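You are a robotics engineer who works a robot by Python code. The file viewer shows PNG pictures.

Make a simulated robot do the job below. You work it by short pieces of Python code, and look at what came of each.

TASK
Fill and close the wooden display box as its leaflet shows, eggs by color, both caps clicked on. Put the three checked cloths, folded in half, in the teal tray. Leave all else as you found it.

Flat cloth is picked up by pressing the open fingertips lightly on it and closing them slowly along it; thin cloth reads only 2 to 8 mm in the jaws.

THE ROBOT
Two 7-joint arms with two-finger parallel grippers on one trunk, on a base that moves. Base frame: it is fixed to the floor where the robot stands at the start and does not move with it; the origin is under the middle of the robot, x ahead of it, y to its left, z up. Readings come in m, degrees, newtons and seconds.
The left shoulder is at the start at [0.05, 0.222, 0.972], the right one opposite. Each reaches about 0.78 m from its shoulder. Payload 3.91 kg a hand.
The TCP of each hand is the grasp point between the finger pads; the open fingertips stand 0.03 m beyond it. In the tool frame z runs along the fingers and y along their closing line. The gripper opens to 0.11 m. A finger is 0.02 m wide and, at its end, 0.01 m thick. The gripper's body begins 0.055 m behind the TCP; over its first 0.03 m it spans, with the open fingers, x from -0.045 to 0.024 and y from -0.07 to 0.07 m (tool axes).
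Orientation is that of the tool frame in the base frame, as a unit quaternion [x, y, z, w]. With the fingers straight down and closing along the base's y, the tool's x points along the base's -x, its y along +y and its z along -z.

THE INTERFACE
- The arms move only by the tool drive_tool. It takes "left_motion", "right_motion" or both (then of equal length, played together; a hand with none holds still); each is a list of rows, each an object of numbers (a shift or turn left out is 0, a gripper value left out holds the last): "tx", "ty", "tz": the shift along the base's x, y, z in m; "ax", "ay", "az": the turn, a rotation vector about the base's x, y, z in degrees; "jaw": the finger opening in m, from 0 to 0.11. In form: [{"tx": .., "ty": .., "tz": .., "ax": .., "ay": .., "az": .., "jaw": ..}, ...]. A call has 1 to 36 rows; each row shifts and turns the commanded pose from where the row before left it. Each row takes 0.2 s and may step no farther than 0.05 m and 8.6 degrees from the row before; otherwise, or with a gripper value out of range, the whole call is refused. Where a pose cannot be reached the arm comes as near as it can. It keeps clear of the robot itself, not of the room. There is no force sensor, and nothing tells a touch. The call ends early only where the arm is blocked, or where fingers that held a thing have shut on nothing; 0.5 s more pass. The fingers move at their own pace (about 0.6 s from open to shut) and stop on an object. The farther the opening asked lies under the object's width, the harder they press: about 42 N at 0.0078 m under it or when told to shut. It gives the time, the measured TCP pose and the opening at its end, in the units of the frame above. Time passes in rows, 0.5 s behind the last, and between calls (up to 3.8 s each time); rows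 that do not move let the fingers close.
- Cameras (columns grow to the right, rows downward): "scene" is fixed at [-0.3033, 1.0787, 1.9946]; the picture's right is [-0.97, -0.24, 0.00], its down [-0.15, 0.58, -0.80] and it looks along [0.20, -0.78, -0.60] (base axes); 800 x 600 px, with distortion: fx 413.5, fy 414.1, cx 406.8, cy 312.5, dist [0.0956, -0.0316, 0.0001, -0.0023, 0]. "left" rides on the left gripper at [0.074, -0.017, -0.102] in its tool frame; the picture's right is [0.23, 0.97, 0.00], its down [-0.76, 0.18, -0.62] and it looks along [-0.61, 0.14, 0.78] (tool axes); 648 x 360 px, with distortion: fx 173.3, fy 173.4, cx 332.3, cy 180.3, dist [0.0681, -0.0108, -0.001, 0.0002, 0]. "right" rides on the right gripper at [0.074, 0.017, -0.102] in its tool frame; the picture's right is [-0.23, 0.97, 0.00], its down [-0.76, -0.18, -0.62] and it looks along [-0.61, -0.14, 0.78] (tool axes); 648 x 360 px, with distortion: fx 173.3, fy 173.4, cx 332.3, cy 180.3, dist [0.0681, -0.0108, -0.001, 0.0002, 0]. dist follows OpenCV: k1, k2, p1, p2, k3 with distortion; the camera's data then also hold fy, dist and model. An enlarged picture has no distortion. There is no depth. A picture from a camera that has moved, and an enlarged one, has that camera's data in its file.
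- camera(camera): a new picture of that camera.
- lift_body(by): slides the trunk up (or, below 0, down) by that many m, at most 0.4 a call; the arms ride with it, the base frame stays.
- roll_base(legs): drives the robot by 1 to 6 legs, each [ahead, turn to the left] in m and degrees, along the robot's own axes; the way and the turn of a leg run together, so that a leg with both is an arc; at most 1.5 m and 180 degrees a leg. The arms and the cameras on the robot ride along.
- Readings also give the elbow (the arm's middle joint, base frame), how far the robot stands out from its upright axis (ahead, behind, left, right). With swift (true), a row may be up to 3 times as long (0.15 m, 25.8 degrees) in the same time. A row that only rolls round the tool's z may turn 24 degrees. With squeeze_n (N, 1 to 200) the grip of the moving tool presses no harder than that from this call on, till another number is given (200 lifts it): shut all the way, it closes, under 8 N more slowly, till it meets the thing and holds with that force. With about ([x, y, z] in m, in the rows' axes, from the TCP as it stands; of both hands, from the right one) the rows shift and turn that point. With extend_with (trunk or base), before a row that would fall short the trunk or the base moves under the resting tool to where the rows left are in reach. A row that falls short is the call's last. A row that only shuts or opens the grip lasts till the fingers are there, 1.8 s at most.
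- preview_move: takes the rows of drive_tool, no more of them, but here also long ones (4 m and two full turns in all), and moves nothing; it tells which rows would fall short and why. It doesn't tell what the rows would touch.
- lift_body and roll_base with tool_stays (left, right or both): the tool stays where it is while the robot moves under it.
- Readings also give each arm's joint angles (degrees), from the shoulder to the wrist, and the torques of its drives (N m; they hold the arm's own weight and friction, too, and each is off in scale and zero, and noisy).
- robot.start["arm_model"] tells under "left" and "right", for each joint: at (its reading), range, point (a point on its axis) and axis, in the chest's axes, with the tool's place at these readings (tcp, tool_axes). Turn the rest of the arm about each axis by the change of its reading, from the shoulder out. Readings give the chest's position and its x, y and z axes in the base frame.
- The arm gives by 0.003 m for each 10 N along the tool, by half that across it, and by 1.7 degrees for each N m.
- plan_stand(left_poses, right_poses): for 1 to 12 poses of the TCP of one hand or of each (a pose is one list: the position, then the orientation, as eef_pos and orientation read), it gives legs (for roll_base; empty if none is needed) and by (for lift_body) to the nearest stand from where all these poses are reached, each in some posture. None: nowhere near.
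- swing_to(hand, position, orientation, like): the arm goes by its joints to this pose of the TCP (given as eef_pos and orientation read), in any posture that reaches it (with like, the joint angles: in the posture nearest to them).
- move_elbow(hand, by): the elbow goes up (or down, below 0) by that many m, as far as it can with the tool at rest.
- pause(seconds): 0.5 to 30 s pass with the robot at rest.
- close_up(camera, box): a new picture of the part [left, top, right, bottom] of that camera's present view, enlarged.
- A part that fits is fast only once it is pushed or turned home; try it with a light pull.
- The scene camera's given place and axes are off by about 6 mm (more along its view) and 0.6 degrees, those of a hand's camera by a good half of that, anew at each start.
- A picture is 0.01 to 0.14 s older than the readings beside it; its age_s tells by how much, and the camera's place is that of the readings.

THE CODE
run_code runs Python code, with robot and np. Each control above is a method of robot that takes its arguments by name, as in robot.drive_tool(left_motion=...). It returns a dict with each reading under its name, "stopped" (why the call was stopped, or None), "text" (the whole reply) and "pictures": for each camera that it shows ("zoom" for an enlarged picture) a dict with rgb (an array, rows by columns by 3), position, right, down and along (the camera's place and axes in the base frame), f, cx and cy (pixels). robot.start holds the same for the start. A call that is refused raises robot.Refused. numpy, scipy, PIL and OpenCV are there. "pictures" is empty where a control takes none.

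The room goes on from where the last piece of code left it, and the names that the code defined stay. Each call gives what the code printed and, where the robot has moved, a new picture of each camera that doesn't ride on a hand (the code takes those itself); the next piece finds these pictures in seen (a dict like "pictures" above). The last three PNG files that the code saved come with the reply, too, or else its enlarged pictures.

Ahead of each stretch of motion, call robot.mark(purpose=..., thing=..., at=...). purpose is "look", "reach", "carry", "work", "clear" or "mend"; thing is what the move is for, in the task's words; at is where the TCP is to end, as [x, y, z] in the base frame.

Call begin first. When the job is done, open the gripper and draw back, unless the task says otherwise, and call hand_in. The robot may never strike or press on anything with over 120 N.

Request:
begin()

```text
The code runs in /workdir/runs/start0.
clock: 0.0
left_eef_pos: [0.3989, 0.2892, 1.0077]
left_orientation: [-0.001, 1.0, 0.0, 0.0]
left_finger_gap: 0.1099
left_joint angles: [149.0, 51.1, -126.3, 96.2, -55.4, 100.0, -143.3]
left_joint torques: [7.74, -5.36, 5.15, -3.48, -0.11, 0.08, 0.06]
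left_elbow: [0.163, 0.444, 1.137]
right_eef_pos: [0.4025, -0.0331, 0.9852]
right_orientation: [0.001, 1.0, 0.0, 0.0]
right_finger_gap: 0.1099
right_joint angles: [121.8, 18.3, -92.4, 88.2, -60.0, 98.3, -108.4]
right_joint torques: [11.23, 1.62, 4.72, -2.42, 0.03, 0.04, 0.03]
right_elbow: [0.296, -0.297, 1.1241]
trunk travel left (down, up): [-0.214, 0.268]
robot x, y, heading: [-0.0026, -0.003, 0.2]
stands out: [0.45, 0.29, 0.52, 0.36]
chest position: [0.0, 0.0, 0.9722]
chest axes: [[1.0, 0.0, 0.0], [0.0, 1.0, 0.0], [0.0, 0.0, 1.0]]
at 0 s; pictures: scene
```

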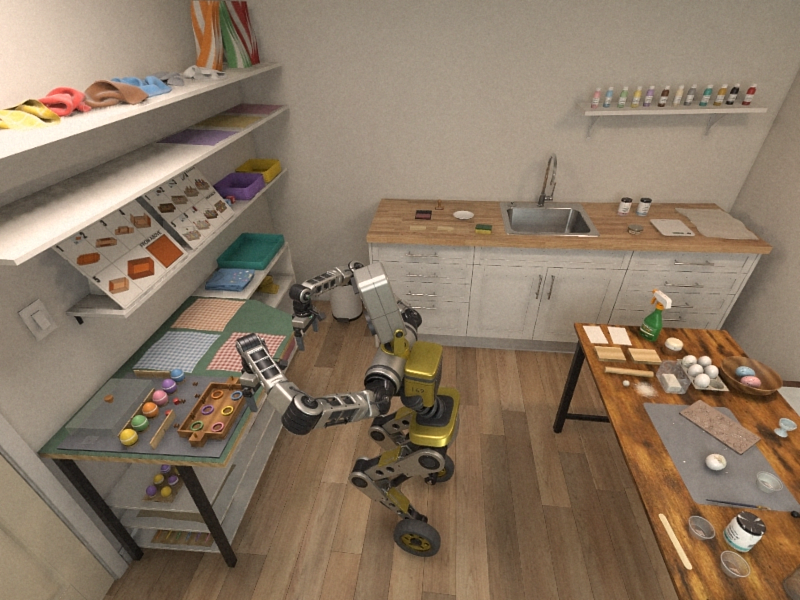

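```python
from PIL import Image
import cv2, json
def save(p,name):
    Image.fromarray(p['rgb']).save(name)
print(robot.start.keys())
print(robot.start['arm_model'])
r=robot.close_up(camera='scene',box=[40,160,240,310]); save(r['pictures']['zoom'],'a.png'); print(r['text'])
r=robot.close_up(camera='scene',box=[60,345,260,495]); save(r['pictures']['zoom'],'b.png')
r=robot.close_up(camera='scene',box=[110,220,330,385]); save(r['pictures']['zoom'],'c.png')
print({k:v for k,v in r['pictures']['zoom'].items() if k!='rgb'}, r['pictures']['zoom']['rgb'].shape)
```

```text
dict_keys(['stopped', 'text', 'clock', 'left_eef_pos', 'left_orientation', 'left_finger_gap', 'left_joint angles', 'left_joint torques', 'left_elbow', 'right_eef_pos', 'right_orientation', 'right_finger_gap', 'right_joint angles', 'right_joint torques', 'right_elbow', 'trunk travel left (down, up)', 'robot x, y, heading', 'stands out', 'chest position', 'chest axes', 'pictures', 'arm_model'])
{'left': {'at': [148.97, 51.13, -126.32, 96.24, -55.39, 99.95, -143.34], 'range': [[-66.0, 170.0], [-23.0, 147.0], [-147.0, 147.0], [2.0, 144.0], [-164.0, 164.0], [-115.0, 115.0], [-172.0, 172.0]], 'point': [[0.05, 0.1578, 0.0], [0.05, 0.2222, 0.0], [0.0789, 0.2917, 0.048], [0.1629, 0.4438, 0.1647], [0.244, 0.4041, 0.1918], [0.3989, 0.2891, 0.2255], [0.3989, 0.2891, 0.1705]], 'axis': [[0.0, -1.0, 0.0], [-0.8569, 0.0, 0.5156], [-0.3236, -0.7785, -0.5378], [0.4526, 0.3718, -0.8105], [-0.7908, 0.5873, -0.1723], [0.5961, 0.8029, 0.0004], [0.0002, -0.0007, 1.0]], 'slides': [False, False, False, False, False, False, False], 'tcp': [0.3989, 0.2892, 0.0355], 'tool_axes': [[-1.0, -0.0011, 0.0002], [-0.0011, 1.0, 0.0007], [-0.0002, 0.0007, -1.0]]}, 'right': {'at': [121.78, 18.27, -92.44, 88.18, -59.95, 98.28, -108.43], 'range': [[-66.0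, 170.0], [-23.0, 147.0], [-147.0, 147.0], [2.0, 144.0], [-164.0, 164.0], [-115.0, 115.0], [-172.0, 172.0]], 'point': [[0.05, -0.1578, 0.0], [0.05, -0.2222, 0.0], [0.1221, -0.2502, 0.0447], [0.296, -0.2965, 0.1514], [0.3409, -0.2169, 0.1747], [0.4024, -0.0332, 0.203], [0.4024, -0.0331, 0.148]], 'axis': [[0.0, -1.0, 0.0], [0.5267, 0.0, -0.85], [0.8072, -0.3134, 0.5002], [-0.5149, 0.0404, 0.8563], [0.3141, 0.9383, 0.1446], [-0.9483, 0.3175, -0.0004], [0.0006, 0.0005, -1.0]], 'slides': [False, False, False, False, False, False, False], 'tcp': [0.4025, -0.0331, 0.013], 'tool_axes': [[-1.0, 0.0014, -0.0006], [0.0014, 1.0, 0.0005], [0.0006, 0.0005, -1.0]]}}
4.12 times; it has an f, cx and cy of its own
{'position': array([-0.3033,  1.0787,  1.9946]), 'right': array([-0.9698, -0.2441,  0.    ]), 'down': array([-0.1461,  0.5804, -0.8011]), 'along': array([ 0.1955, -0.7769, -0.5985]), 'f': 1522.0, 'cx': 1063.6, 'cy': 336.9, 'age_s': 0.038} (602, 800, 3)
at 0 s; pictures: a.png, b.png, c.png
```

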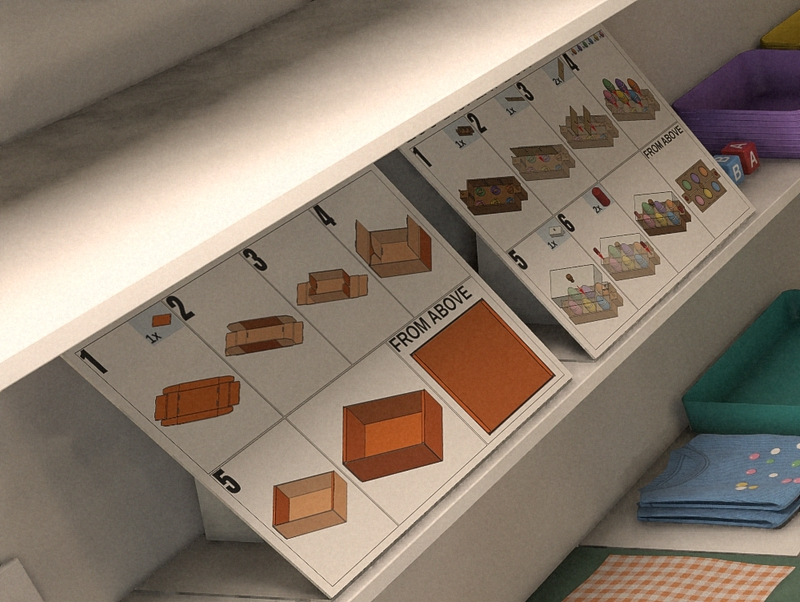

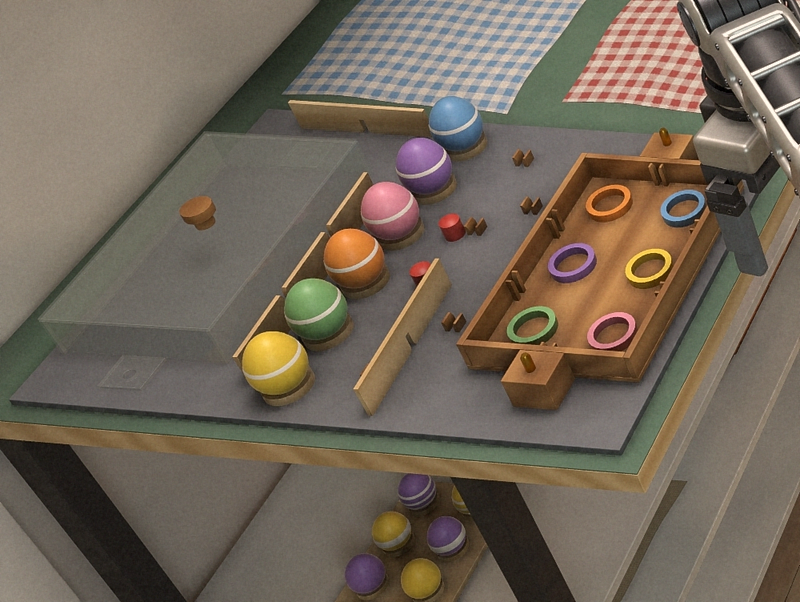

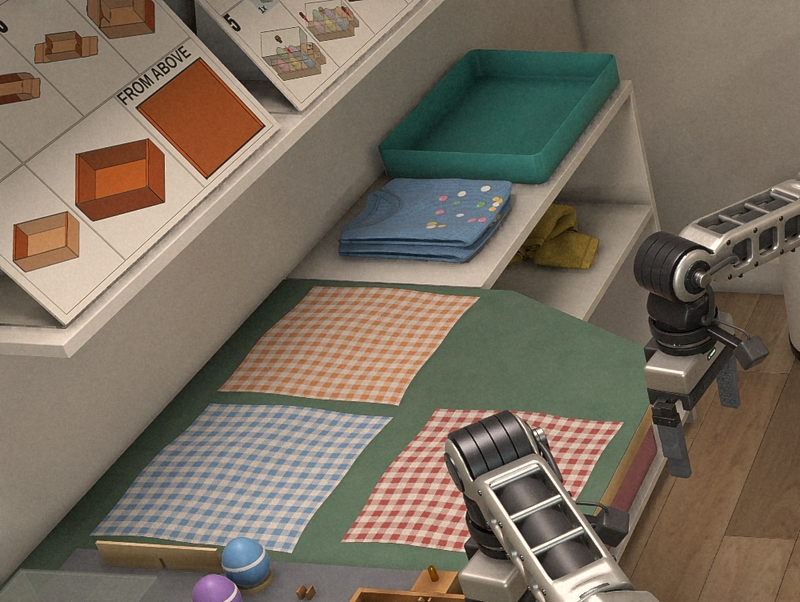

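```python
r=robot.close_up(camera='scene',box=[135,160,240,255]); save(r['pictures']['zoom'],'a.png'); print(r['text'])
r=robot.camera(camera='left'); L0=r['pictures']['left']; save(L0,'b.png'); print({k:v for k,v in L0.items() if k!='rgb'})
r=robot.camera(camera='right'); R0=r['pictures']['right']; save(R0,'c.png'); print({k:v for k,v in R0.items() if k!='rgb'})
S0=robot.start['pictures']['scene']; print({k:v for k,v in S0.items() if k!='rgb'})
```

```text
6.47 times; it has an f, cx and cy of its own
{'position': array([0.3255, 0.272 , 1.1091]), 'right': array([-0.2279,  0.9737,  0.0011]), 'down': array([0.7618, 0.1776, 0.623 ]), 'along': array([ 0.6064,  0.1429, -0.7823]), 'f': 173.3, 'cx': 332.3, 'cy': 180.3, 'fy': 173.4, 'dist': array([ 0.0681, -0.0108, -0.001 ,  0.0002,  0.    ]), 'model': 'radial', 'age_s': 0.055}
{'position': array([ 0.3295, -0.016 ,  1.0876]), 'right': array([2.287e-01, 9.735e-01, 8.000e-04]), 'down': array([ 0.7611, -0.1794,  0.6233]), 'along': array([ 0.607 , -0.1419, -0.782 ]), 'f': 173.3, 'cx': 332.3, 'cy': 180.3, 'fy': 173.4, 'dist': array([ 0.0681, -0.0108, -0.001 ,  0.0002,  0.    ]), 'model': 'radial', 'age_s': 0.027}
{'position': array([-0.3033,  1.0787,  1.9946]), 'right': array([-0.9698, -0.2441,  0.    ]), 'down': array([-0.1461,  0.5804, -0.8011]), 'along': array([ 0.1955, -0.7769, -0.5985]), 'f': 413.5, 'cx': 406.8, 'cy': 312.5, 'fy': 414.1, 'dist': array([ 0.0956, -0.0316,  0.0001, -0.0023,  0.    ]), 'model': 'radial', 'age_s': 0.038}
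at 0 s; pictures: a.png, b.png, c.png
```

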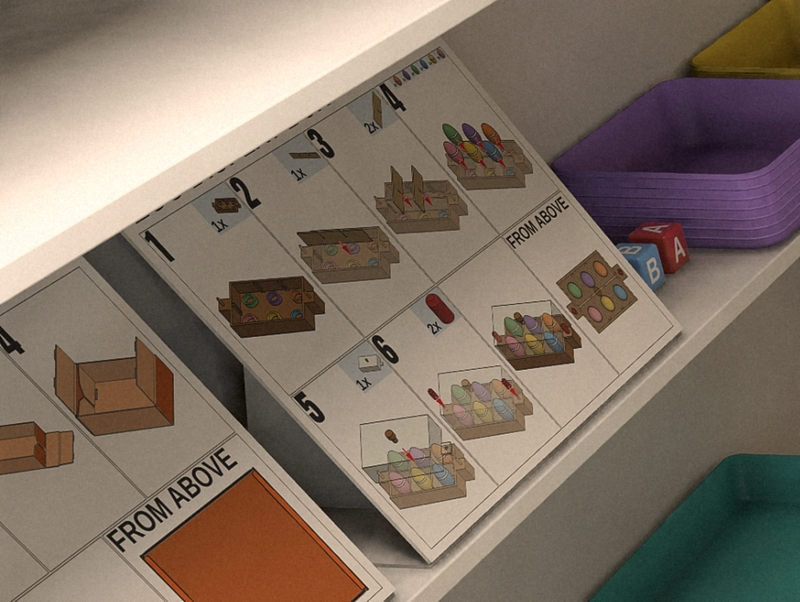

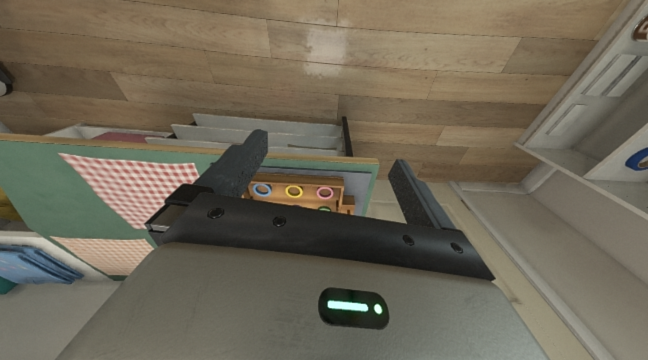

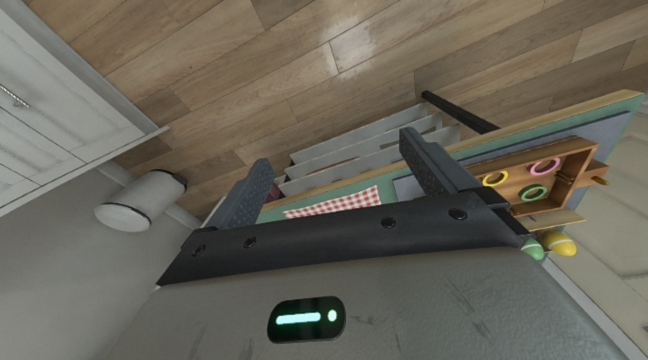

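```python
def zoom(cam,box):
    r=robot.close_up(camera=cam,box=list(box)); return r['pictures']['zoom']
acc=[]
for i in range(6):
    z=zoom('scene',[135,160,240,255]); acc.append(z['rgb'].astype(float))
im=np.mean(acc,0).astype(np.uint8)
src=np.float32([[122,230],[447,36],[684,333],[430,562]])
W,H=1600,1100
M=cv2.getPerspectiveTransform(src,np.float32([[20,60],[W-20,60],[W-20,H-20],[20,H-20]]))
out=cv2.warpPerspective(im,M,(W,H),flags=cv2.INTER_CUBIC)
out=np.clip(out.astype(float)*1.5,0,255).astype(np.uint8)
Image.fromarray(out).save('a.png')
```

```text
at 0 s; pictures: a.png
```

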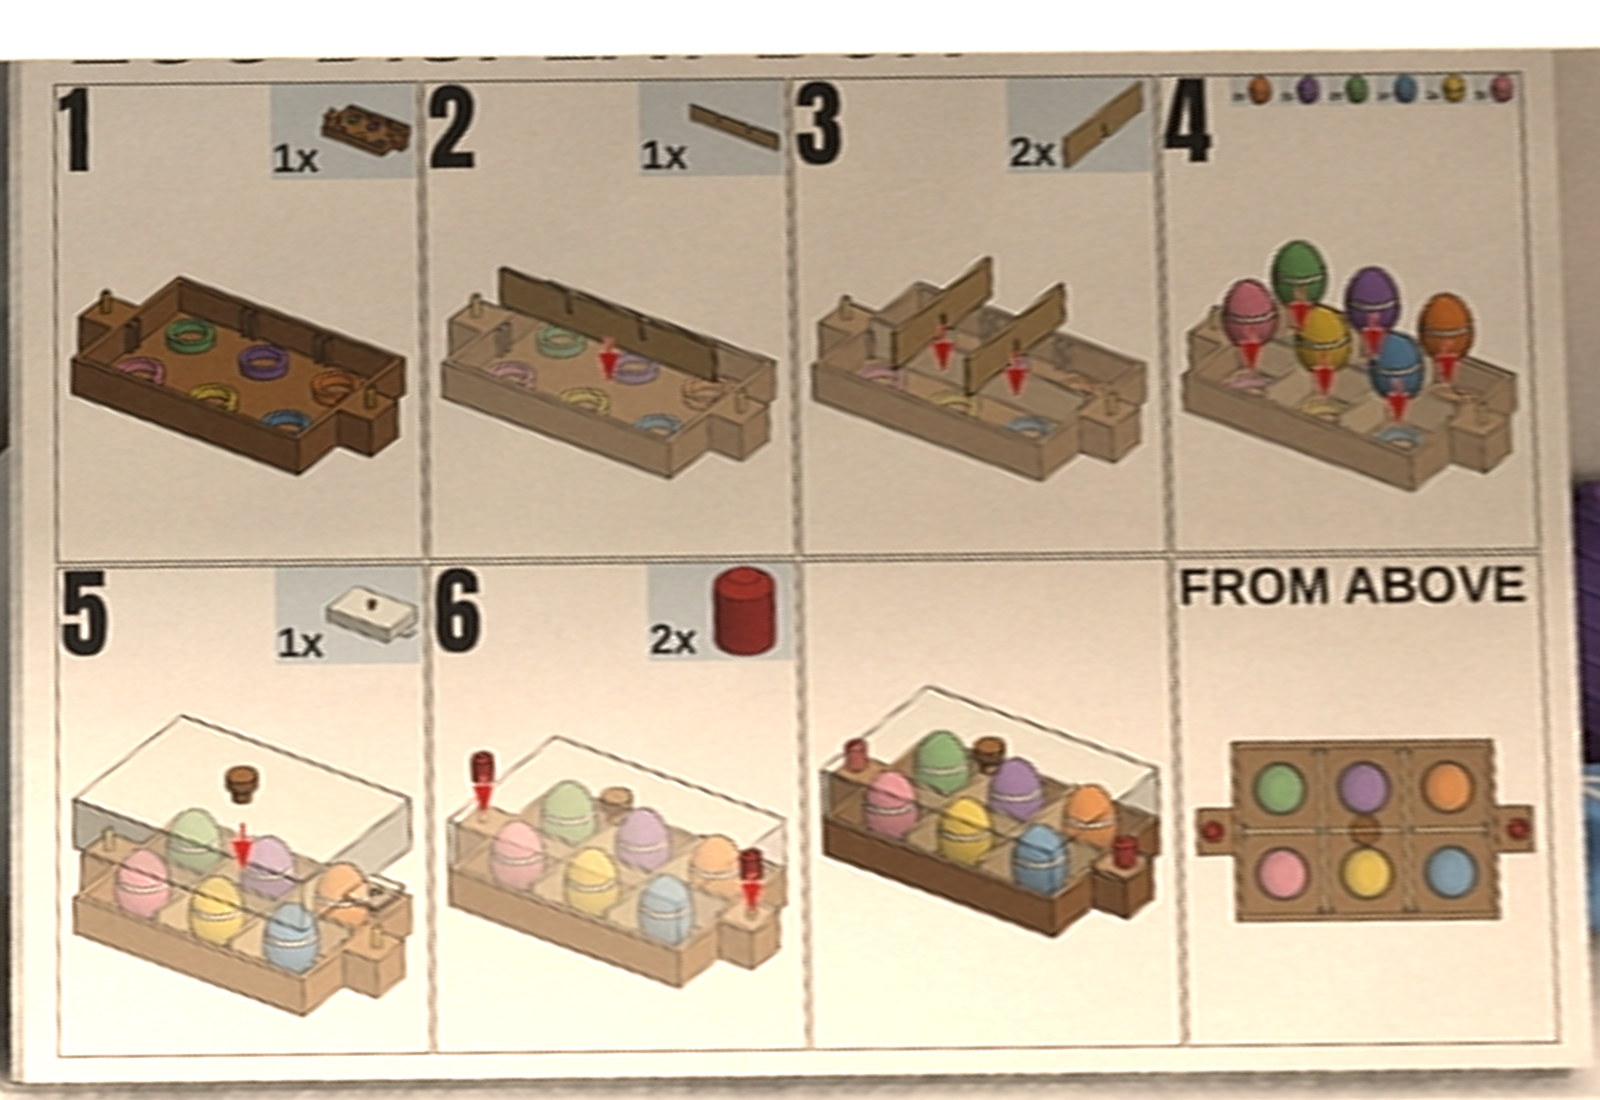

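```python
def zavg(cam,box,n=4):
    zs=[zoom(cam,box) for i in range(n)]
    z=dict(zs[0]); z['rgb']=np.mean([a['rgb'].astype(float) for a in zs],0).round().astype(np.uint8); return z
ZA=zavg('scene',[160,365,260,455]); save(ZA,'a.png')
ZB=zavg('scene',[105,360,205,455]); save(ZB,'b.png')
ZC=zavg('scene',[50,365,160,455]); save(ZC,'c.png')
for z in (ZA,ZB,ZC): print(z['rgb'].shape,z['f'],z['cx'],z['cy'])
```

```text
(602, 800, 3) 2815.0 1700.7 -345.9
(602, 800, 3) 2685.9 1972.9 -295.1
(602, 800, 3) 2848.6 2380.5 -342.3
at 0 s; pictures: a.png, b.png, c.png
```

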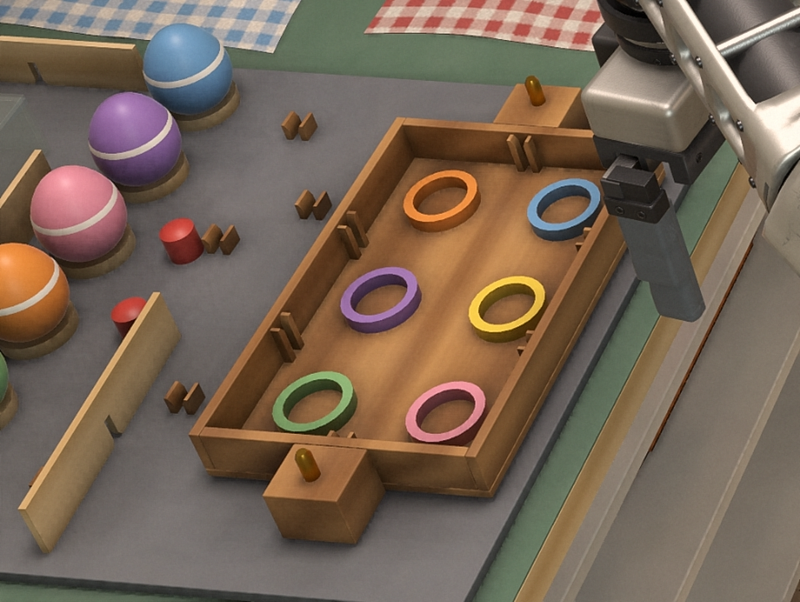

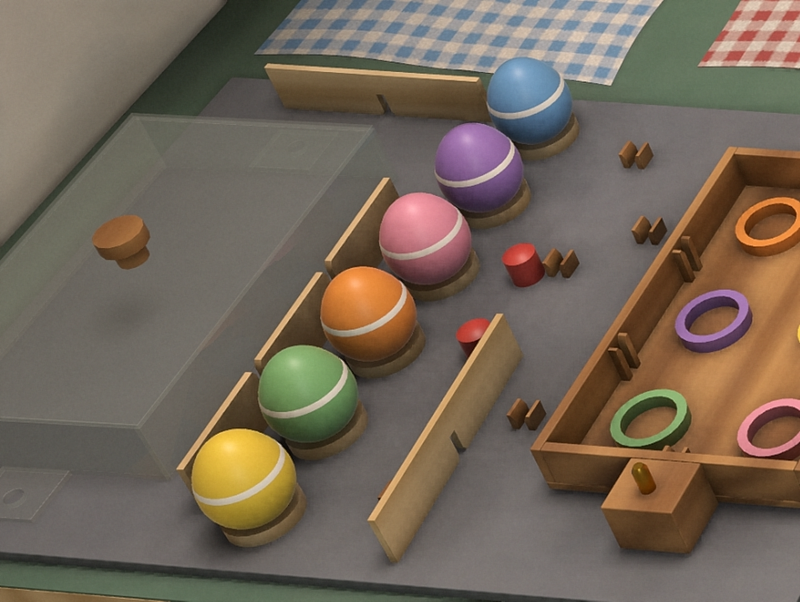

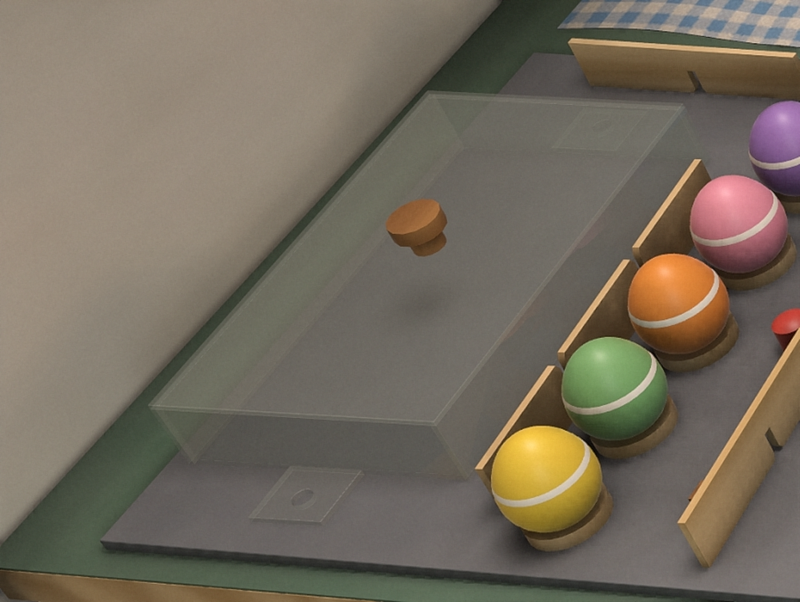

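```python
def ray(p,u,v):
    if p.get('dist') is not None and 'dist' in p:
        K=np.array([[p['f'],0,p['cx']],[0,p.get('fy',p['f']),p['cy']],[0,0,1]])
        xy=cv2.undistortPointsIter(np.array([[[u,v]]],float),K,np.array(p['dist'],float),None,None,(3,100,1e-10))[0,0]
    else:
        xy=[(u-p['cx'])/p['f'],(v-p['cy'])/p['f']]
    d=xy[0]*np.array(p['right'])+xy[1]*np.array(p['down'])+np.array(p['along'])
    return np.array(p['position'],float),d/np.linalg.norm(d)
def onz(p,u,v,z):
    o,d=ray(p,u,v); return o+d*(z-o[2])/d[2]
def tri(*obs):
    A=np.zeros((3,3));b=np.zeros(3);rs=[]
    for p,u,v in obs:
        o,d=ray(p,u,v);P=np.eye(3)-np.outer(d,d);A+=P;b+=P@o;rs.append((o,P))
    x=np.linalg.solve(A,b)
    return x,[float(np.linalg.norm(P@(x-o))) for o,P in rs]
def proj(p,X):
    X=np.atleast_2d(np.array(X,float))-np.array(p['position'])
    c=np.stack([X@np.array(p['right']),X@np.array(p['down']),X@np.array(p['along'])],1)
    x=c[:,0]/c[:,2];y=c[:,1]/c[:,2]
    if 'dist' in p and p['dist'] is not None:
        k1,k2,p1,p2,k3=p['dist'];r2=x*x+y*y;s=1+k1*r2+k2*r2*r2+k3*r2**3
        x,y=x*s+2*p1*x*y+p2*(r2+2*x*x),y*s+p1*(r2+2*y*y)+2*p2*x*y
    return np.stack([x*p['f']+p['cx'],y*p.get('fy',p['f'])+p['cy']],1)
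np.set_printoptions(precision=4,suppress=True,linewidth=150)
ZL=zavg('left',[235,140,385,230]); save(ZL,'a.png')
ZR=zavg('right',[460,90,648,265]); save(ZR,'b.png')
ZR2=zavg('right',[260,140,440,230]); save(ZR2,'c.png')
for z in (ZL,ZR,ZR2): print(z['rgb'].shape,z['f'],z['cx'],z['cy'])
```

```text
(359, 648, 3) 696.6 410.5 160.8
(359, 648, 3) 371.8 -14.3 184.8
(359, 648, 3) 635.7 262.2 162.3
at 0 s; pictures: a.png, b.png, c.png
```

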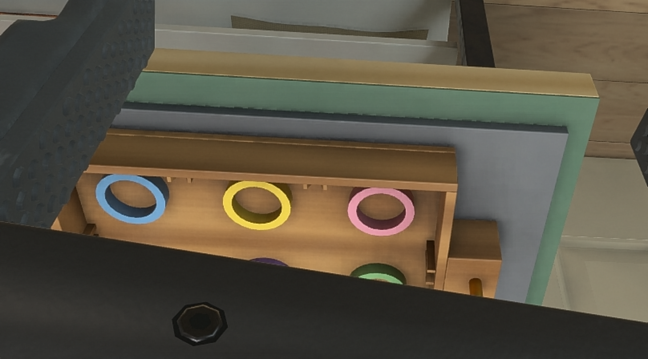

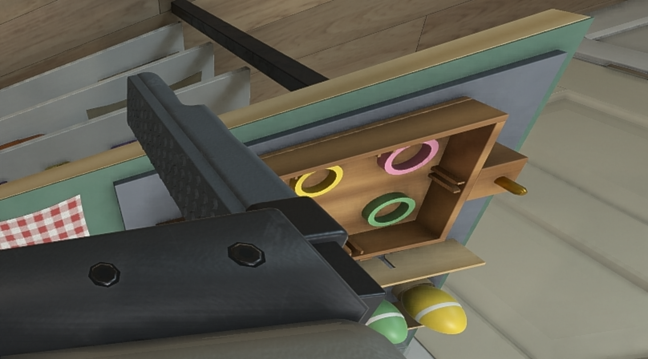

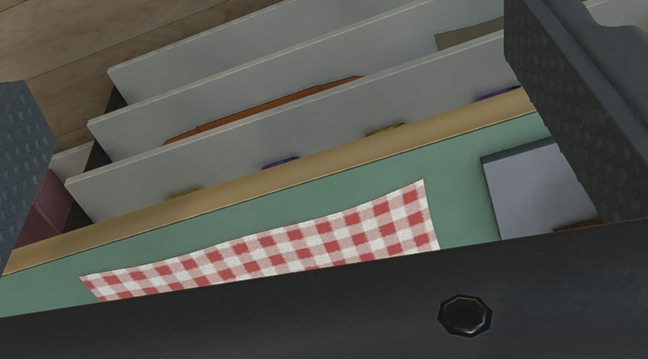

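```python
ZT=zavg('scene',[160,400,260,480]); save(ZT,'a.png')
print('pink',tri((ZA,446,411),(ZL,381,211),(ZR,411,156)), tri((ZL,381,211),(ZR,411,156)))
print('yellow',tri((ZA,507,305),(ZL,257,205),(ZR,319,181)), tri((ZL,257,205),(ZR,319,181)))
print('blue',tri((ZA,564,206),(ZL,131,199)))
print('green',tri((ZA,314,401),(ZR,388,209)))
print('box corner top',tri((ZA,472,457),(ZL,458,183),(ZR,507,117)),tri((ZL,458,183),(ZR,507,117)))
print('table corner',tri((ZL,599,97),(ZR,592,17)))
print('mat corner',tri((ZL,568,132),(ZR,567,52)))
```

```text
pink (array([0.5895, 0.3172, 0.8022]), [0.024878934187522347, 0.011371618629951166, 0.013916876852730525]) (array([0.604 , 0.3193, 0.8047]), [0.0011751088015768936, 0.0011751088015769353])
yellow (array([0.6003, 0.2456, 0.8025]), [0.026048975692343893, 0.011833046288917522, 0.014973406122616875]) (array([0.6171, 0.247 , 0.8039]), [0.0014652885715791576, 0.0014652885715793135])
blue (array([0.5765, 0.194 , 0.8316]), [0.017742263054310443, 0.01774226305431018])
green (array([0.6564, 0.3256, 0.7968]), [0.018222298266288423, 0.018222298266288125])
box corner top (array([0.5468, 0.3512, 0.8191]), [0.024493154664550123, 0.009847529701516994, 0.014796765821749472]) (array([0.5592, 0.3529, 0.8234]), [0.0024746765455261536, 0.002474676545526152])
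table corner (array([0.5126, 0.425 , 0.7804]), [0.0008810842416994679, 0.0008810842416994243])
mat corner (array([0.5344, 0.4133, 0.7888]), [0.001150647879948931, 0.0011506478799486806])
at 0 s; pictures: a.png
```

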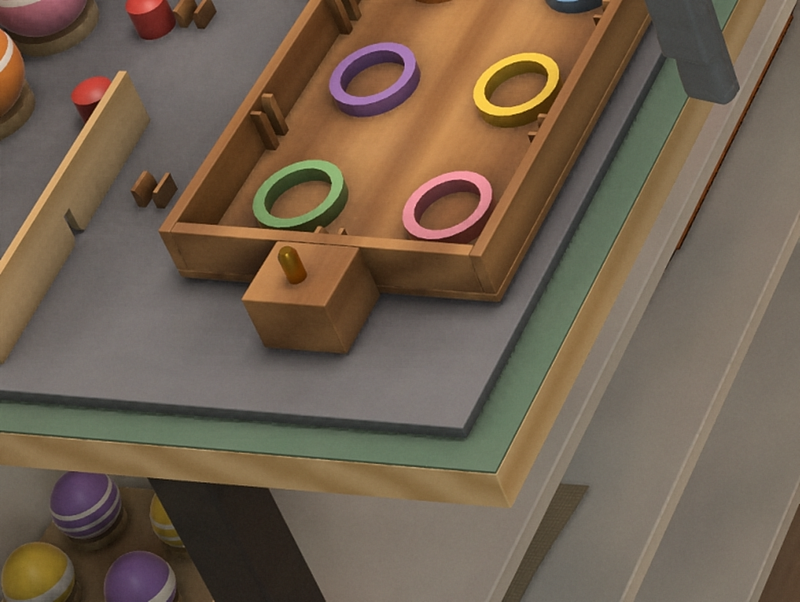

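```python
ZL2=zavg('left',[0,130,230,300]); save(ZL2,'a.png')
ZS2=zavg('scene',[190,290,330,395]); save(ZS2,'b.png')
ZS3=zavg('scene',[125,285,265,390]); save(ZS3,'c.png')
for z in (ZL2,ZS2,ZS3): print(z['rgb'].shape,z['f'],z['cx'],z['cy'])
```

```text
(359, 648, 3) 380.6 677.9 107.3
(602, 800, 3) 2390.2 1230.3 129.1
(602, 800, 3) 2405.0 1593.8 157.9
at 0 s; pictures: a.png, b.png, c.png
```

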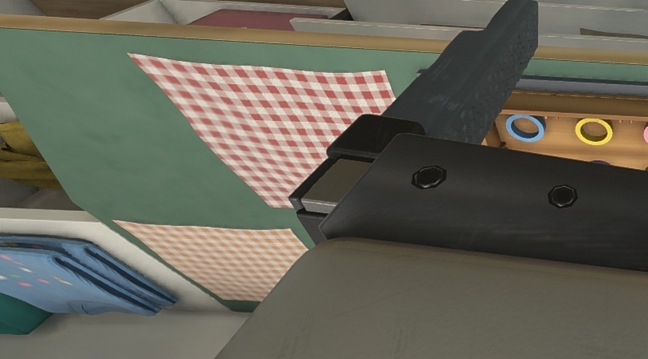

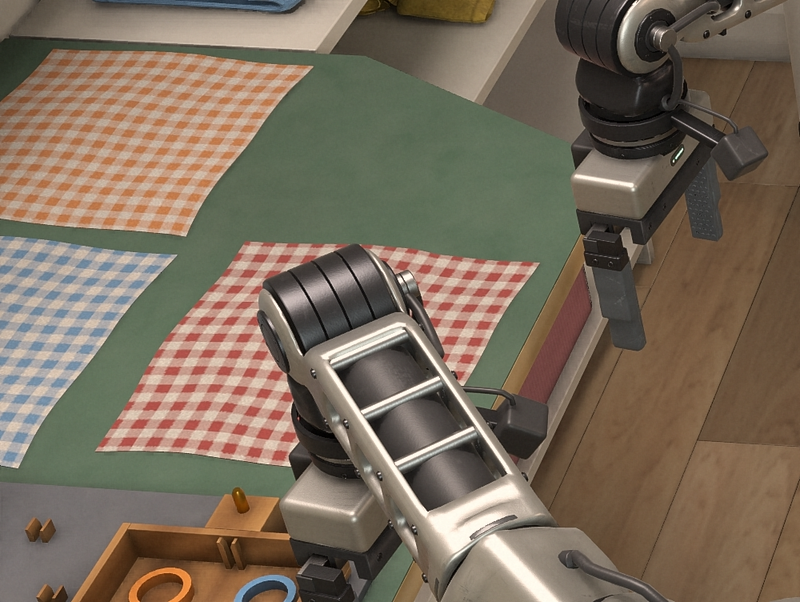

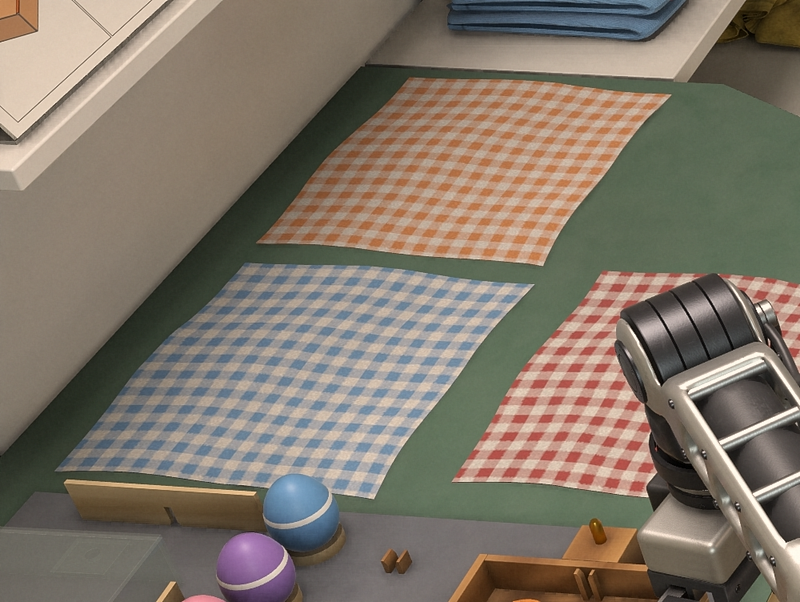

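```python
from scipy.spatial.transform import Rotation as Rot
from scipy.optimize import least_squares
CAL={'scene':np.zeros(6),'left':np.zeros(6),'right':np.zeros(6)}
def camof(p):
    if 'cam' in p: return p['cam']
    return 'scene'
for p in (ZL,ZL2,L0): p['cam']='left'
for p in (ZR,ZR2,R0): p['cam']='right'
def fix(p,cal=None):
    c=(cal or CAL)[camof(p)]
    R=np.stack([p['right'],p['down'],p['along']],1).astype(float)
    U,_,Vt=np.linalg.svd(R);R=U@Vt
    R2=R@Rot.from_rotvec(np.radians(c[3:])).as_matrix()
    q=dict(p);q['position']=np.array(p['position'])+R@c[:3]*1e-3
    q['right'],q['down'],q['along']=R2[:,0],R2[:,1],R2[:,2]
    return q
OBS=[]
def ob(name,*obs,s=1.5):
    for p,u,v in obs: OBS.append((name,p,u,v,s))
ob('pink',(ZA,446,411),(ZL,381,211),(ZR,411,156))
ob('yellow',(ZA,507,305),(ZL,257,205),(ZR,319,181))
ob('blue',(ZA,564,206),(ZL,131,199))
ob('green',(ZA,314,401),(ZR,388,209))
ob('tabc',(ZT,497,473),(ZL,599,97),(ZR,592,17))
ob('matc',(ZT,466,429),(ZL,568,132),(ZR,567,52))
ob('red_nr',(ZS2,540,263),(ZL2,127,53),(ZR2,80,277))
ob('red_nl',(ZL2,385,70),(ZR2,422,180))
ob('or_nr',(ZS2,314,66),(ZL2,113,220))
ob('or_nl',(ZS2,186,236),(ZL2,291,228))
KNOWN={}
ob('rf1',(ZS2,629,348),s=3);KNOWN['rf1']=(np.array([0.4025,-0.0331+0.065,0.9852-0.03]),0.002)
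ob('rf2',(ZS2,706,239),s=3);KNOWN['rf2']=(np.array([0.4025,-0.0331-0.055,0.9852-0.03]),0.002)
ob('lf1',(ZA,681,319),s=3);KNOWN['lf1']=(np.array([0.3989,0.2892+0.065,1.0077-0.03]),0.002)
SAMEZ=[(['tabc','red_nr','red_nl','or_nr','or_nl'],0.002),(['pink','yellow','blue','green'],0.0003)]
PTS={}
def bundle(verbose=True):
    names=sorted({o[0] for o in OBS})
    x0=[CAL['scene'],CAL['left'],CAL['right']]
    for n in names:
        if n in KNOWN: x0.append(KNOWN[n][0])
        elif n in PTS: x0.append(PTS[n])
        else:
            oo=[(fix(o[1]),o[2],o[3]) for o in OBS if o[0]==n]
            x0.append(tri(*oo)[0] if len(oo)>1 else onz(*oo[0],0.8))
    x0=np.concatenate(x0)
    pri=np.array([6,6,10,.6,.6,.6]+[3.5,3.5,3.5,.35,.35,.35]*2)
    pics={id(o[1]):o[1] for o in OBS}
    def f(x):
        cal={'scene':x[:6],'left':x[6:12],'right':x[12:18]}
        P=dict(zip(names,x[18:].reshape(-1,3)))
        fx={k:fix(p,cal) for k,p in pics.items()}
        r=[]
        for n,p,u,v,s in OBS: r+=list((proj(fx[id(p)],P[n])[0]-[u,v])/s)
        r+=list(x[:18]/pri)
        for n,(X,s) in KNOWN.items():
            if n in P: r+=list((P[n]-X)/s)
        for g,s in SAMEZ:
            zz=np.array([P[n][2] for n in g if n in P]); r+=list((zz-zz.mean())/s)
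        return np.array(r)
    sol=least_squares(f,x0,x_scale=np.r_[np.ones(18),np.ones(len(x0)-18)*1e-3],loss='soft_l1',f_scale=2)
    x=sol.x
    CAL.update({'scene':x[:6],'left':x[6:12],'right':x[12:18]})
    PTS.update(dict(zip(names,x[18:].reshape(-1,3))))
    C=np.sqrt(np.diag(np.linalg.pinv(sol.jac.T@sol.jac)))
    if verbose:
        for i,k in enumerate(CAL): print(k,CAL[k].round(2),C[6*i:6*i+6].round(2))
        r=f(x)
        for j,n in enumerate(names): print(n,PTS[n],(C[18+3*j:21+3*j]*1e3).round(1),[round(float(np.hypot(*r[2*i:2*i+2])*o[4]),1) for i,o in enumerate(OBS) if o[0]==n])
bundle()
```

```text
scene [-2.83 -2.12 -2.88  0.75 -1.04  0.04] [5.54 5.19 7.76 0.18 0.19 0.29]
left [ 0.16 -0.1  -2.11 -0.08 -0.21  0.01] [2.29 2.2  2.57 0.27 0.19 0.19]
right [-0.6  -1.79  1.38 -0.04  0.03  0.03] [2.76 2.45 2.59 0.28 0.27 0.21]
blue [0.628  0.1727 0.804 ] [3.  2.4 3.2] [0.4, 0.4]
green [0.6772 0.3288 0.804 ] [3.3 2.4 3.2] [0.6, 2.6]
lf1 [0.3987 0.354  0.9777] [1.7 1.7 1.8] [0.3]
matc [0.5347 0.4131 0.787 ] [2.8 2.2 3.2] [0.7, 0.3, 0.8]
or_nl [ 0.9414 -0.1833  0.7782] [5.9 5.3 4.1] [0.4, 0.6]
or_nr [ 0.9771 -0.4295  0.7784] [6.6 7.  4.1] [0.2, 0.2]
pink [0.6043 0.3179 0.8041] [2.9 2.2 3.1] [1.1, 0.3, 0.8]
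red_nl [0.6047 0.0231 0.778 ] [3.3 2.8 3.6] [0.7, 0.4]
red_nr [ 0.6402 -0.2241  0.7784] [4.1 5.1 4.1] [0.6, 0.2, 0.2]
rf1 [0.4027 0.032  0.9553] [1.7 1.8 1.8] [0.3]
rf2 [ 0.4029 -0.0878  0.9551] [1.7 1.8 1.8] [0.8]
tabc [0.5131 0.425  0.7787] [2.7 2.2 3.3] [0.1, 0.1, 0.2]
yellow [0.6163 0.2454 0.8041] [2.9 2.2 3.1] [0.1, 0.1, 0.4]
at 0 s; pictures: none, as the robot has not moved
```

```python
def ortho(p,z,x0,x1,y0,y1,res=0.001,grid=0.05,ang=0,org=(0,0)):
    # picture: up = +x, left = +y
    xs=np.arange(x1,x0,-res);ys=np.arange(y1,y0,-res)
    X,Y=np.meshgrid(xs,ys,indexing='ij')
    c,s=np.cos(np.radians(ang)),np.sin(np.radians(ang))
    P=np.stack([org[0]+c*X.ravel()-s*Y.ravel(),org[1]+s*X.ravel()+c*Y.ravel(),np.full(X.size,z)],1)
    uv=proj(fix(p),P).astype(np.float32).reshape(*X.shape,2)
    im=cv2.remap(p['rgb'],uv[...,0],uv[...,1],cv2.INTER_CUBIC).copy()
    if grid:
        ov=im.copy()
        for g in np.arange(np.ceil(x0/grid)*grid,x1,grid):
            r=int(round((x1-g)/res));cv2.line(ov,(0,r),(im.shape[1],r),(255,255,0),1);cv2.putText(im,'%.3f'%g,(2,r-2),0,0.4,(255,255,255),1);cv2.putText(ov,'%.3f'%g,(2,r-2),0,0.4,(255,255,255),1)
        for g in np.arange(np.ceil(y0/grid)*grid,y1,grid):
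            r=int(round((y1-g)/res));cv2.line(ov,(r,0),(r,im.shape[0]),(255,255,0),1);cv2.putText(im,'%.3f'%g,(r+2,12),0,0.4,(255,255,255),1);cv2.putText(ov,'%.3f'%g,(r+2,12),0,0.4,(255,255,255),1)
        im=cv2.addWeighted(im,0.65,ov,0.35,0)
    return im
ZW=zavg('scene',[30,220,350,480]); save(ZW,'b.png')
Image.fromarray(ortho(ZW,0.779,0.3,1.4,-1.1,0.6,res=0.00125,grid=0.1)).save('a.png')
ZRb=zavg('scene',[220,250,480,580]); save(ZRb,'c.png')
```

```text
at 0 s; pictures: b.png, a.png, c.png
```

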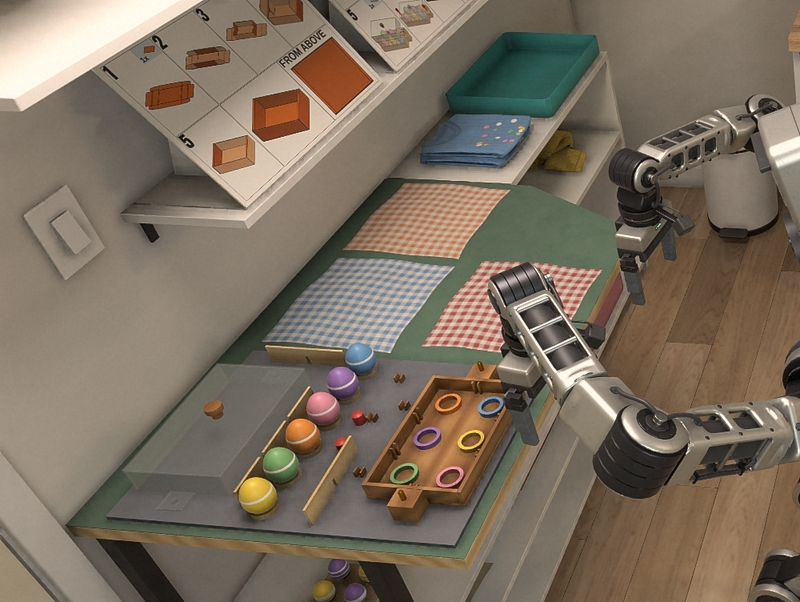

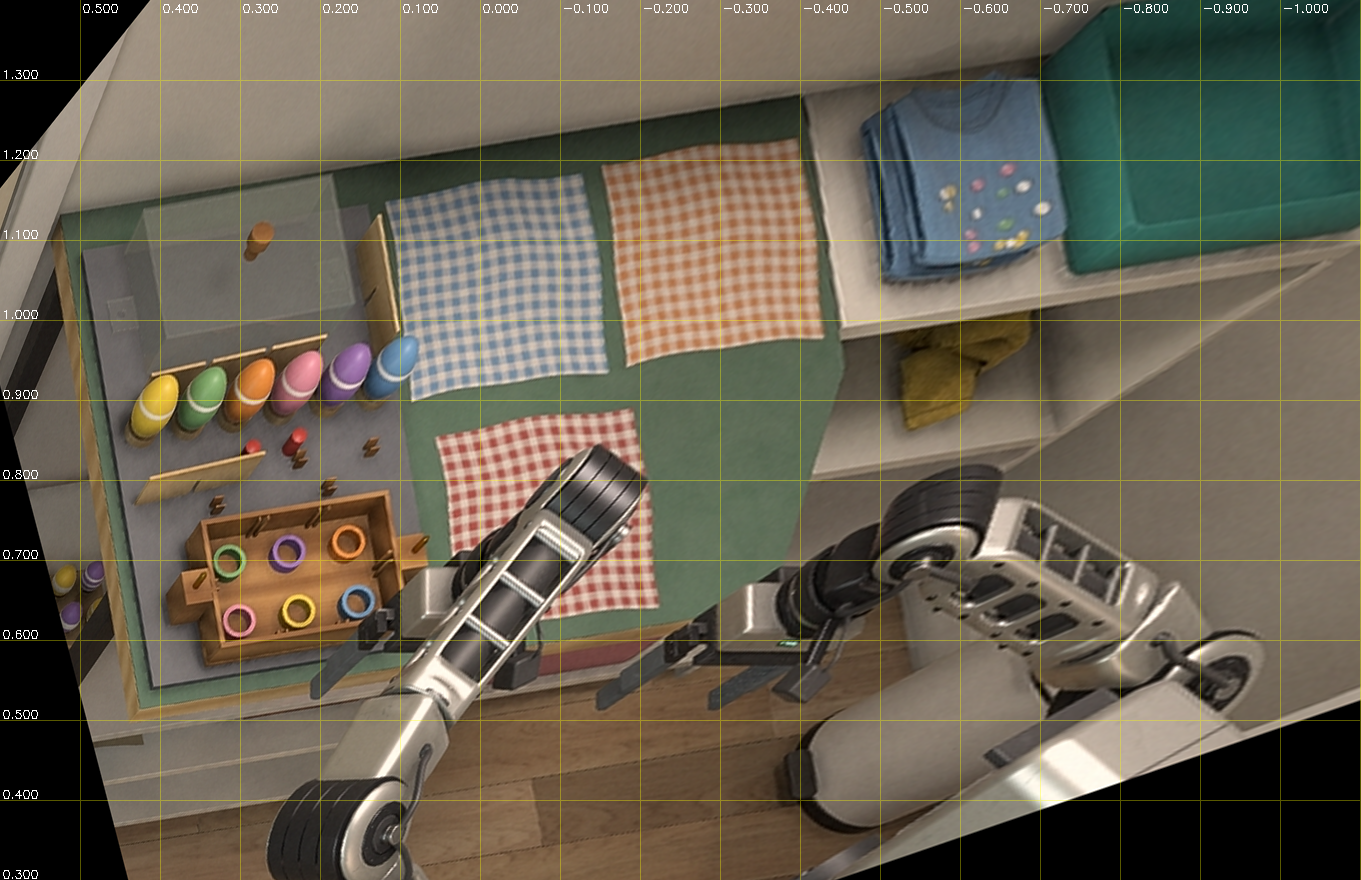

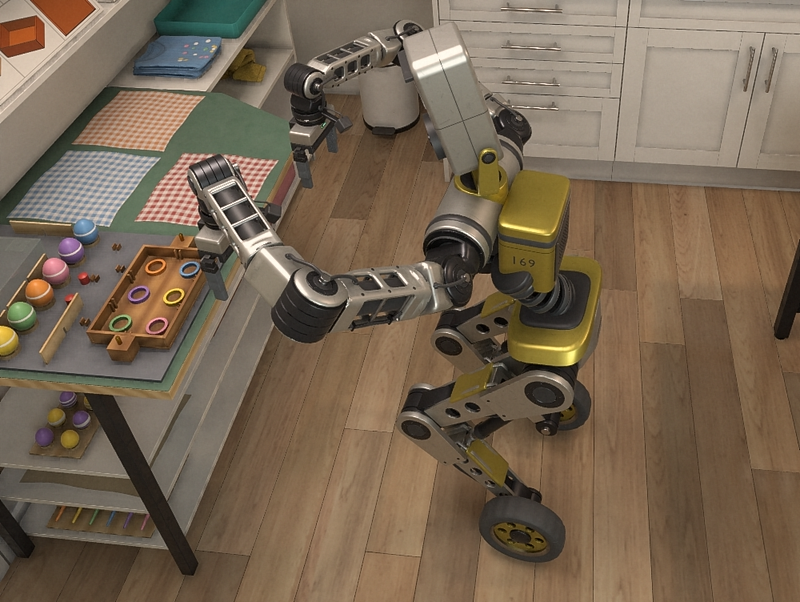

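```python
def onplane(p,u,v,n,d0):
    o,d=ray(fix(p),u,v); n=np.array(n,float); return o+d*(d0-n@o)/(n@d)
def Z(p,u,v,z): return onz(fix(p),u,v,z)
for nm,u,v in [('wheel',521,540),('knee',418,424),('kneefront',398,424),('hip',549,390)]:
    print(nm,[onplane(ZRb,u,v,[0,1,0],y) for y in (0.15,0.2,0.25)])
print('wheel bottom',Z(ZRb,521,540,0.11))
print('leg foot',Z(ZRb,190,574,0.0))
# table edges
a=Z(ZW,468,556,0.779);b=Z(ZW,68,523,0.779);c=Z(ZW,385,179,0.779);d=Z(ZW,613,246,0.779)
print(a,b,c,d,np.degrees(np.arctan2(*(b-a)[[1,0]])),np.degrees(np.arctan2(*(c-b)[[0,1]]*[1,-1])),np.degrees(np.arctan2(*(d-a)[[0,1]]*[1,-1])))
ZSH=zavg('scene',[0,0,340,340]); save(ZSH,'a.png')
ZTR=zavg('scene',[180,215,320,320]); save(ZTR,'b.png')
ZU=zavg('scene',[60,330,330,600]); save(ZU,'c.png')
```

```text
wheel [array([-0.0764,  0.15  , -0.0194]), array([-0.0885,  0.2   ,  0.089 ]), array([-0.1006,  0.25  ,  0.1974])]
knee [array([0.1664, 0.15  , 0.393 ]), array([0.1413, 0.2   , 0.4792]), array([0.1162, 0.25  , 0.5655])]
kneefront [array([0.217 , 0.15  , 0.3729]), array([0.1892, 0.2   , 0.4603]), array([0.1614, 0.25  , 0.5476])]
hip [array([-0.1329,  0.15  ,  0.6305]), array([-0.142,  0.2  ,  0.704]), array([-0.151 ,  0.25  ,  0.7774])]
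wheel bottom [-0.0908  0.2097  0.11  ]
leg foot [ 0.6797  0.4399 -0.    ]
[0.5112 0.4201 0.779 ] [1.1307 0.5215 0.779 ] [ 1.2795 -0.3973  0.779 ] [ 0.6554 -0.2981  0.779 ] 9.292069236043773 9.201544422270263 11.354508644346874
at 0 s; pictures: a.png, b.png, c.png
```

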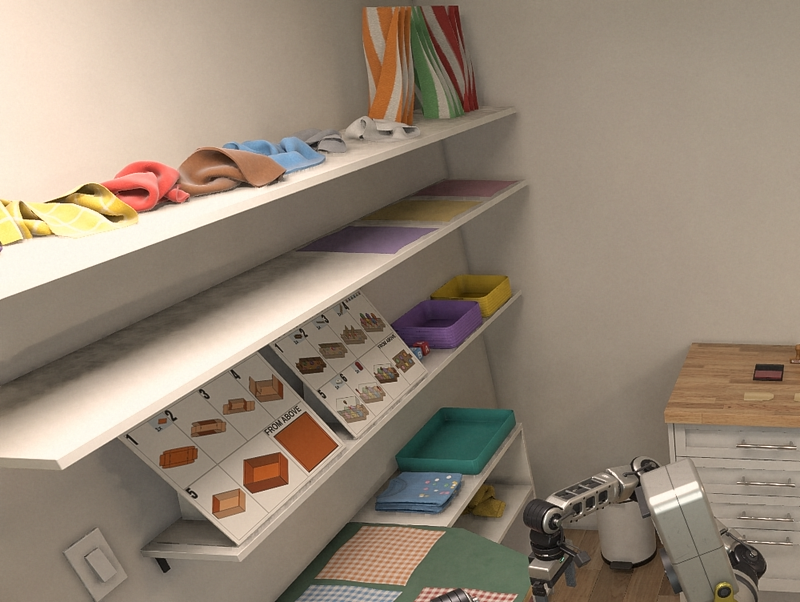

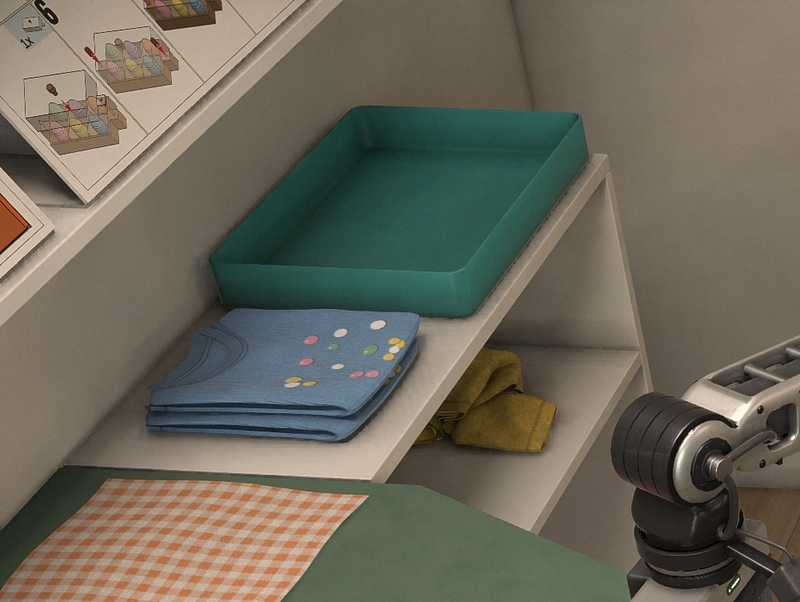

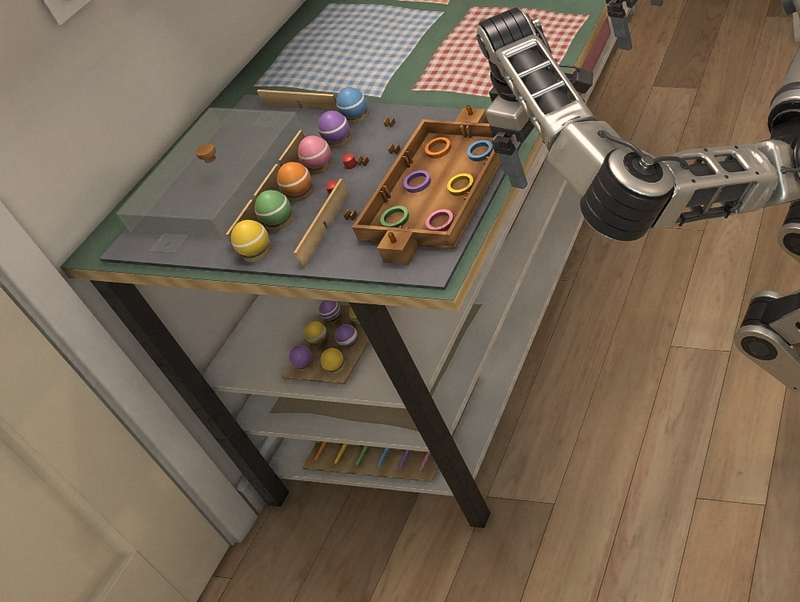

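```python
TH=9.25;O=np.array([0.513,0.425,0.])
EU=np.array([np.cos(np.radians(TH)),np.sin(np.radians(TH)),0]);EW=np.array([-EU[1],EU[0],0]);EZ=np.array([0,0,1.])
RT=np.stack([EU,EW,EZ],1)
def T(X): return (np.array(X)-O)@RT
def B(u,w=None,z=None):
    if w is None: u,w,z=u
    return O+u*EU+w*EW+z*EZ
def onu(p,a,b,u): return T(onplane(p,a,b,EU,EU@O+u))
def onw(p,a,b,w): return T(onplane(p,a,b,EW,EW@O+w))
def TZ(p,a,b,z): return T(Z(p,a,b,z))
print('wall corner',TZ(ZW,68,523,0.779),TZ(ZW,385,179,0.779))
s1=onu(ZSH,142,549,0.63);print('leaflet shelf',s1,TZ(ZSH,244,553,s1[2]),TZ(ZSH,523,290,s1[2]))
for u in (0.3,0.35,0.4,0.45): print('2nd shelf',u,onu(ZSH,60,461,u),onu(ZSH,527,181,u))
print('leg',TZ(ZU,489,517,0),TZ(ZU,472,528,0),TZ(ZU,287,497,0))
for nm,a,b in [('sh1',418,408),('sh2',432,452),('sh3',455,492)]: print(nm,onw(ZU,a,b,-0.04))
s=onu(ZTR,62,466,0.63);print('side shelf',s,TZ(ZTR,372,482,s[2]),TZ(ZTR,607,155,s[2]))
for z in (0.779,0.79,0.8):
    print('tray bottom',z,TZ(ZTR,467,317,z),TZ(ZTR,222,305,z),TZ(ZTR,589,160,z))
for z in (0.83,0.84,0.85):
    print('tray top',z,TZ(ZTR,462,272,z),TZ(ZTR,209,262,z),TZ(ZTR,583,113,z),TZ(ZTR,352,105,z))
print('robot',T([0,0,0]))
im=ortho(ZW,0.779,-0.05,0.7,-1.55,0.05,res=0.00125,grid=0.1,ang=TH,org=O[:2]);Image.fromarray(im).save('a.png')
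```

```text
wall corner [ 0.6252 -0.0041  0.779 ] [ 0.6244 -0.9349  0.779 ]
leaflet shelf [ 0.63   -0.3403  1.1128] [ 0.4142 -0.3447  1.1128] [ 0.409  -2.0347  1.1128]
2nd shelf 0.3 [ 0.3    -0.0237  1.506 ] [ 0.3    -1.9635  1.5023]
2nd shelf 0.35 [ 0.35   -0.0639  1.4813] [ 0.35   -2.1008  1.4775]
2nd shelf 0.4 [ 0.4    -0.104   1.4567] [ 0.4    -2.2381  1.4526]
2nd shelf 0.45 [ 0.45   -0.1442  1.432 ] [ 0.45   -2.3755  1.4278]
leg [ 0.1568 -0.0303  0.    ] [ 0.1817 -0.0074  0.    ] [ 0.5804 -0.0286  0.    ]
sh1 [ 0.1951 -0.04    0.3798]
sh2 [ 0.2147 -0.04    0.2238]
sh3 [ 0.2122 -0.04    0.0706]
side shelf [ 0.63   -0.9466  0.7739] [ 0.3304 -0.945   0.7739] [ 0.333  -1.6095  0.7739]
tray bottom 0.779 [ 0.3513 -1.2338  0.779 ] [ 0.6122 -1.2372  0.779 ] [ 0.345  -1.5857  0.779 ]
tray bottom 0.79 [ 0.3418 -1.2156  0.79  ] [ 0.6004 -1.219   0.79  ] [ 0.3356 -1.5644  0.79  ]
tray bottom 0.8 [ 0.3332 -1.1991  0.8   ] [ 0.5897 -1.2024  0.8   ] [ 0.3271 -1.545   0.8   ]
tray top 0.83 [ 0.346  -1.2357  0.83  ] [ 0.6105 -1.2353  0.83  ] [ 0.3473 -1.6     0.83  ] [ 0.6172 -1.6003  0.83  ]
tray top 0.84 [ 0.337  -1.2184  0.84  ] [ 0.5993 -1.2181  0.84  ] [ 0.3383 -1.5796  0.84  ] [ 0.6059 -1.5799  0.84  ]
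tray top 0.85 [ 0.3281 -1.2012  0.85  ] [ 0.5881 -1.2008  0.85  ] [ 0.3294 -1.5593  0.85  ] [ 0.5947 -1.5595  0.85  ]
robot [-0.5746 -0.337   0.    ]
at 0 s; pictures: a.png
```

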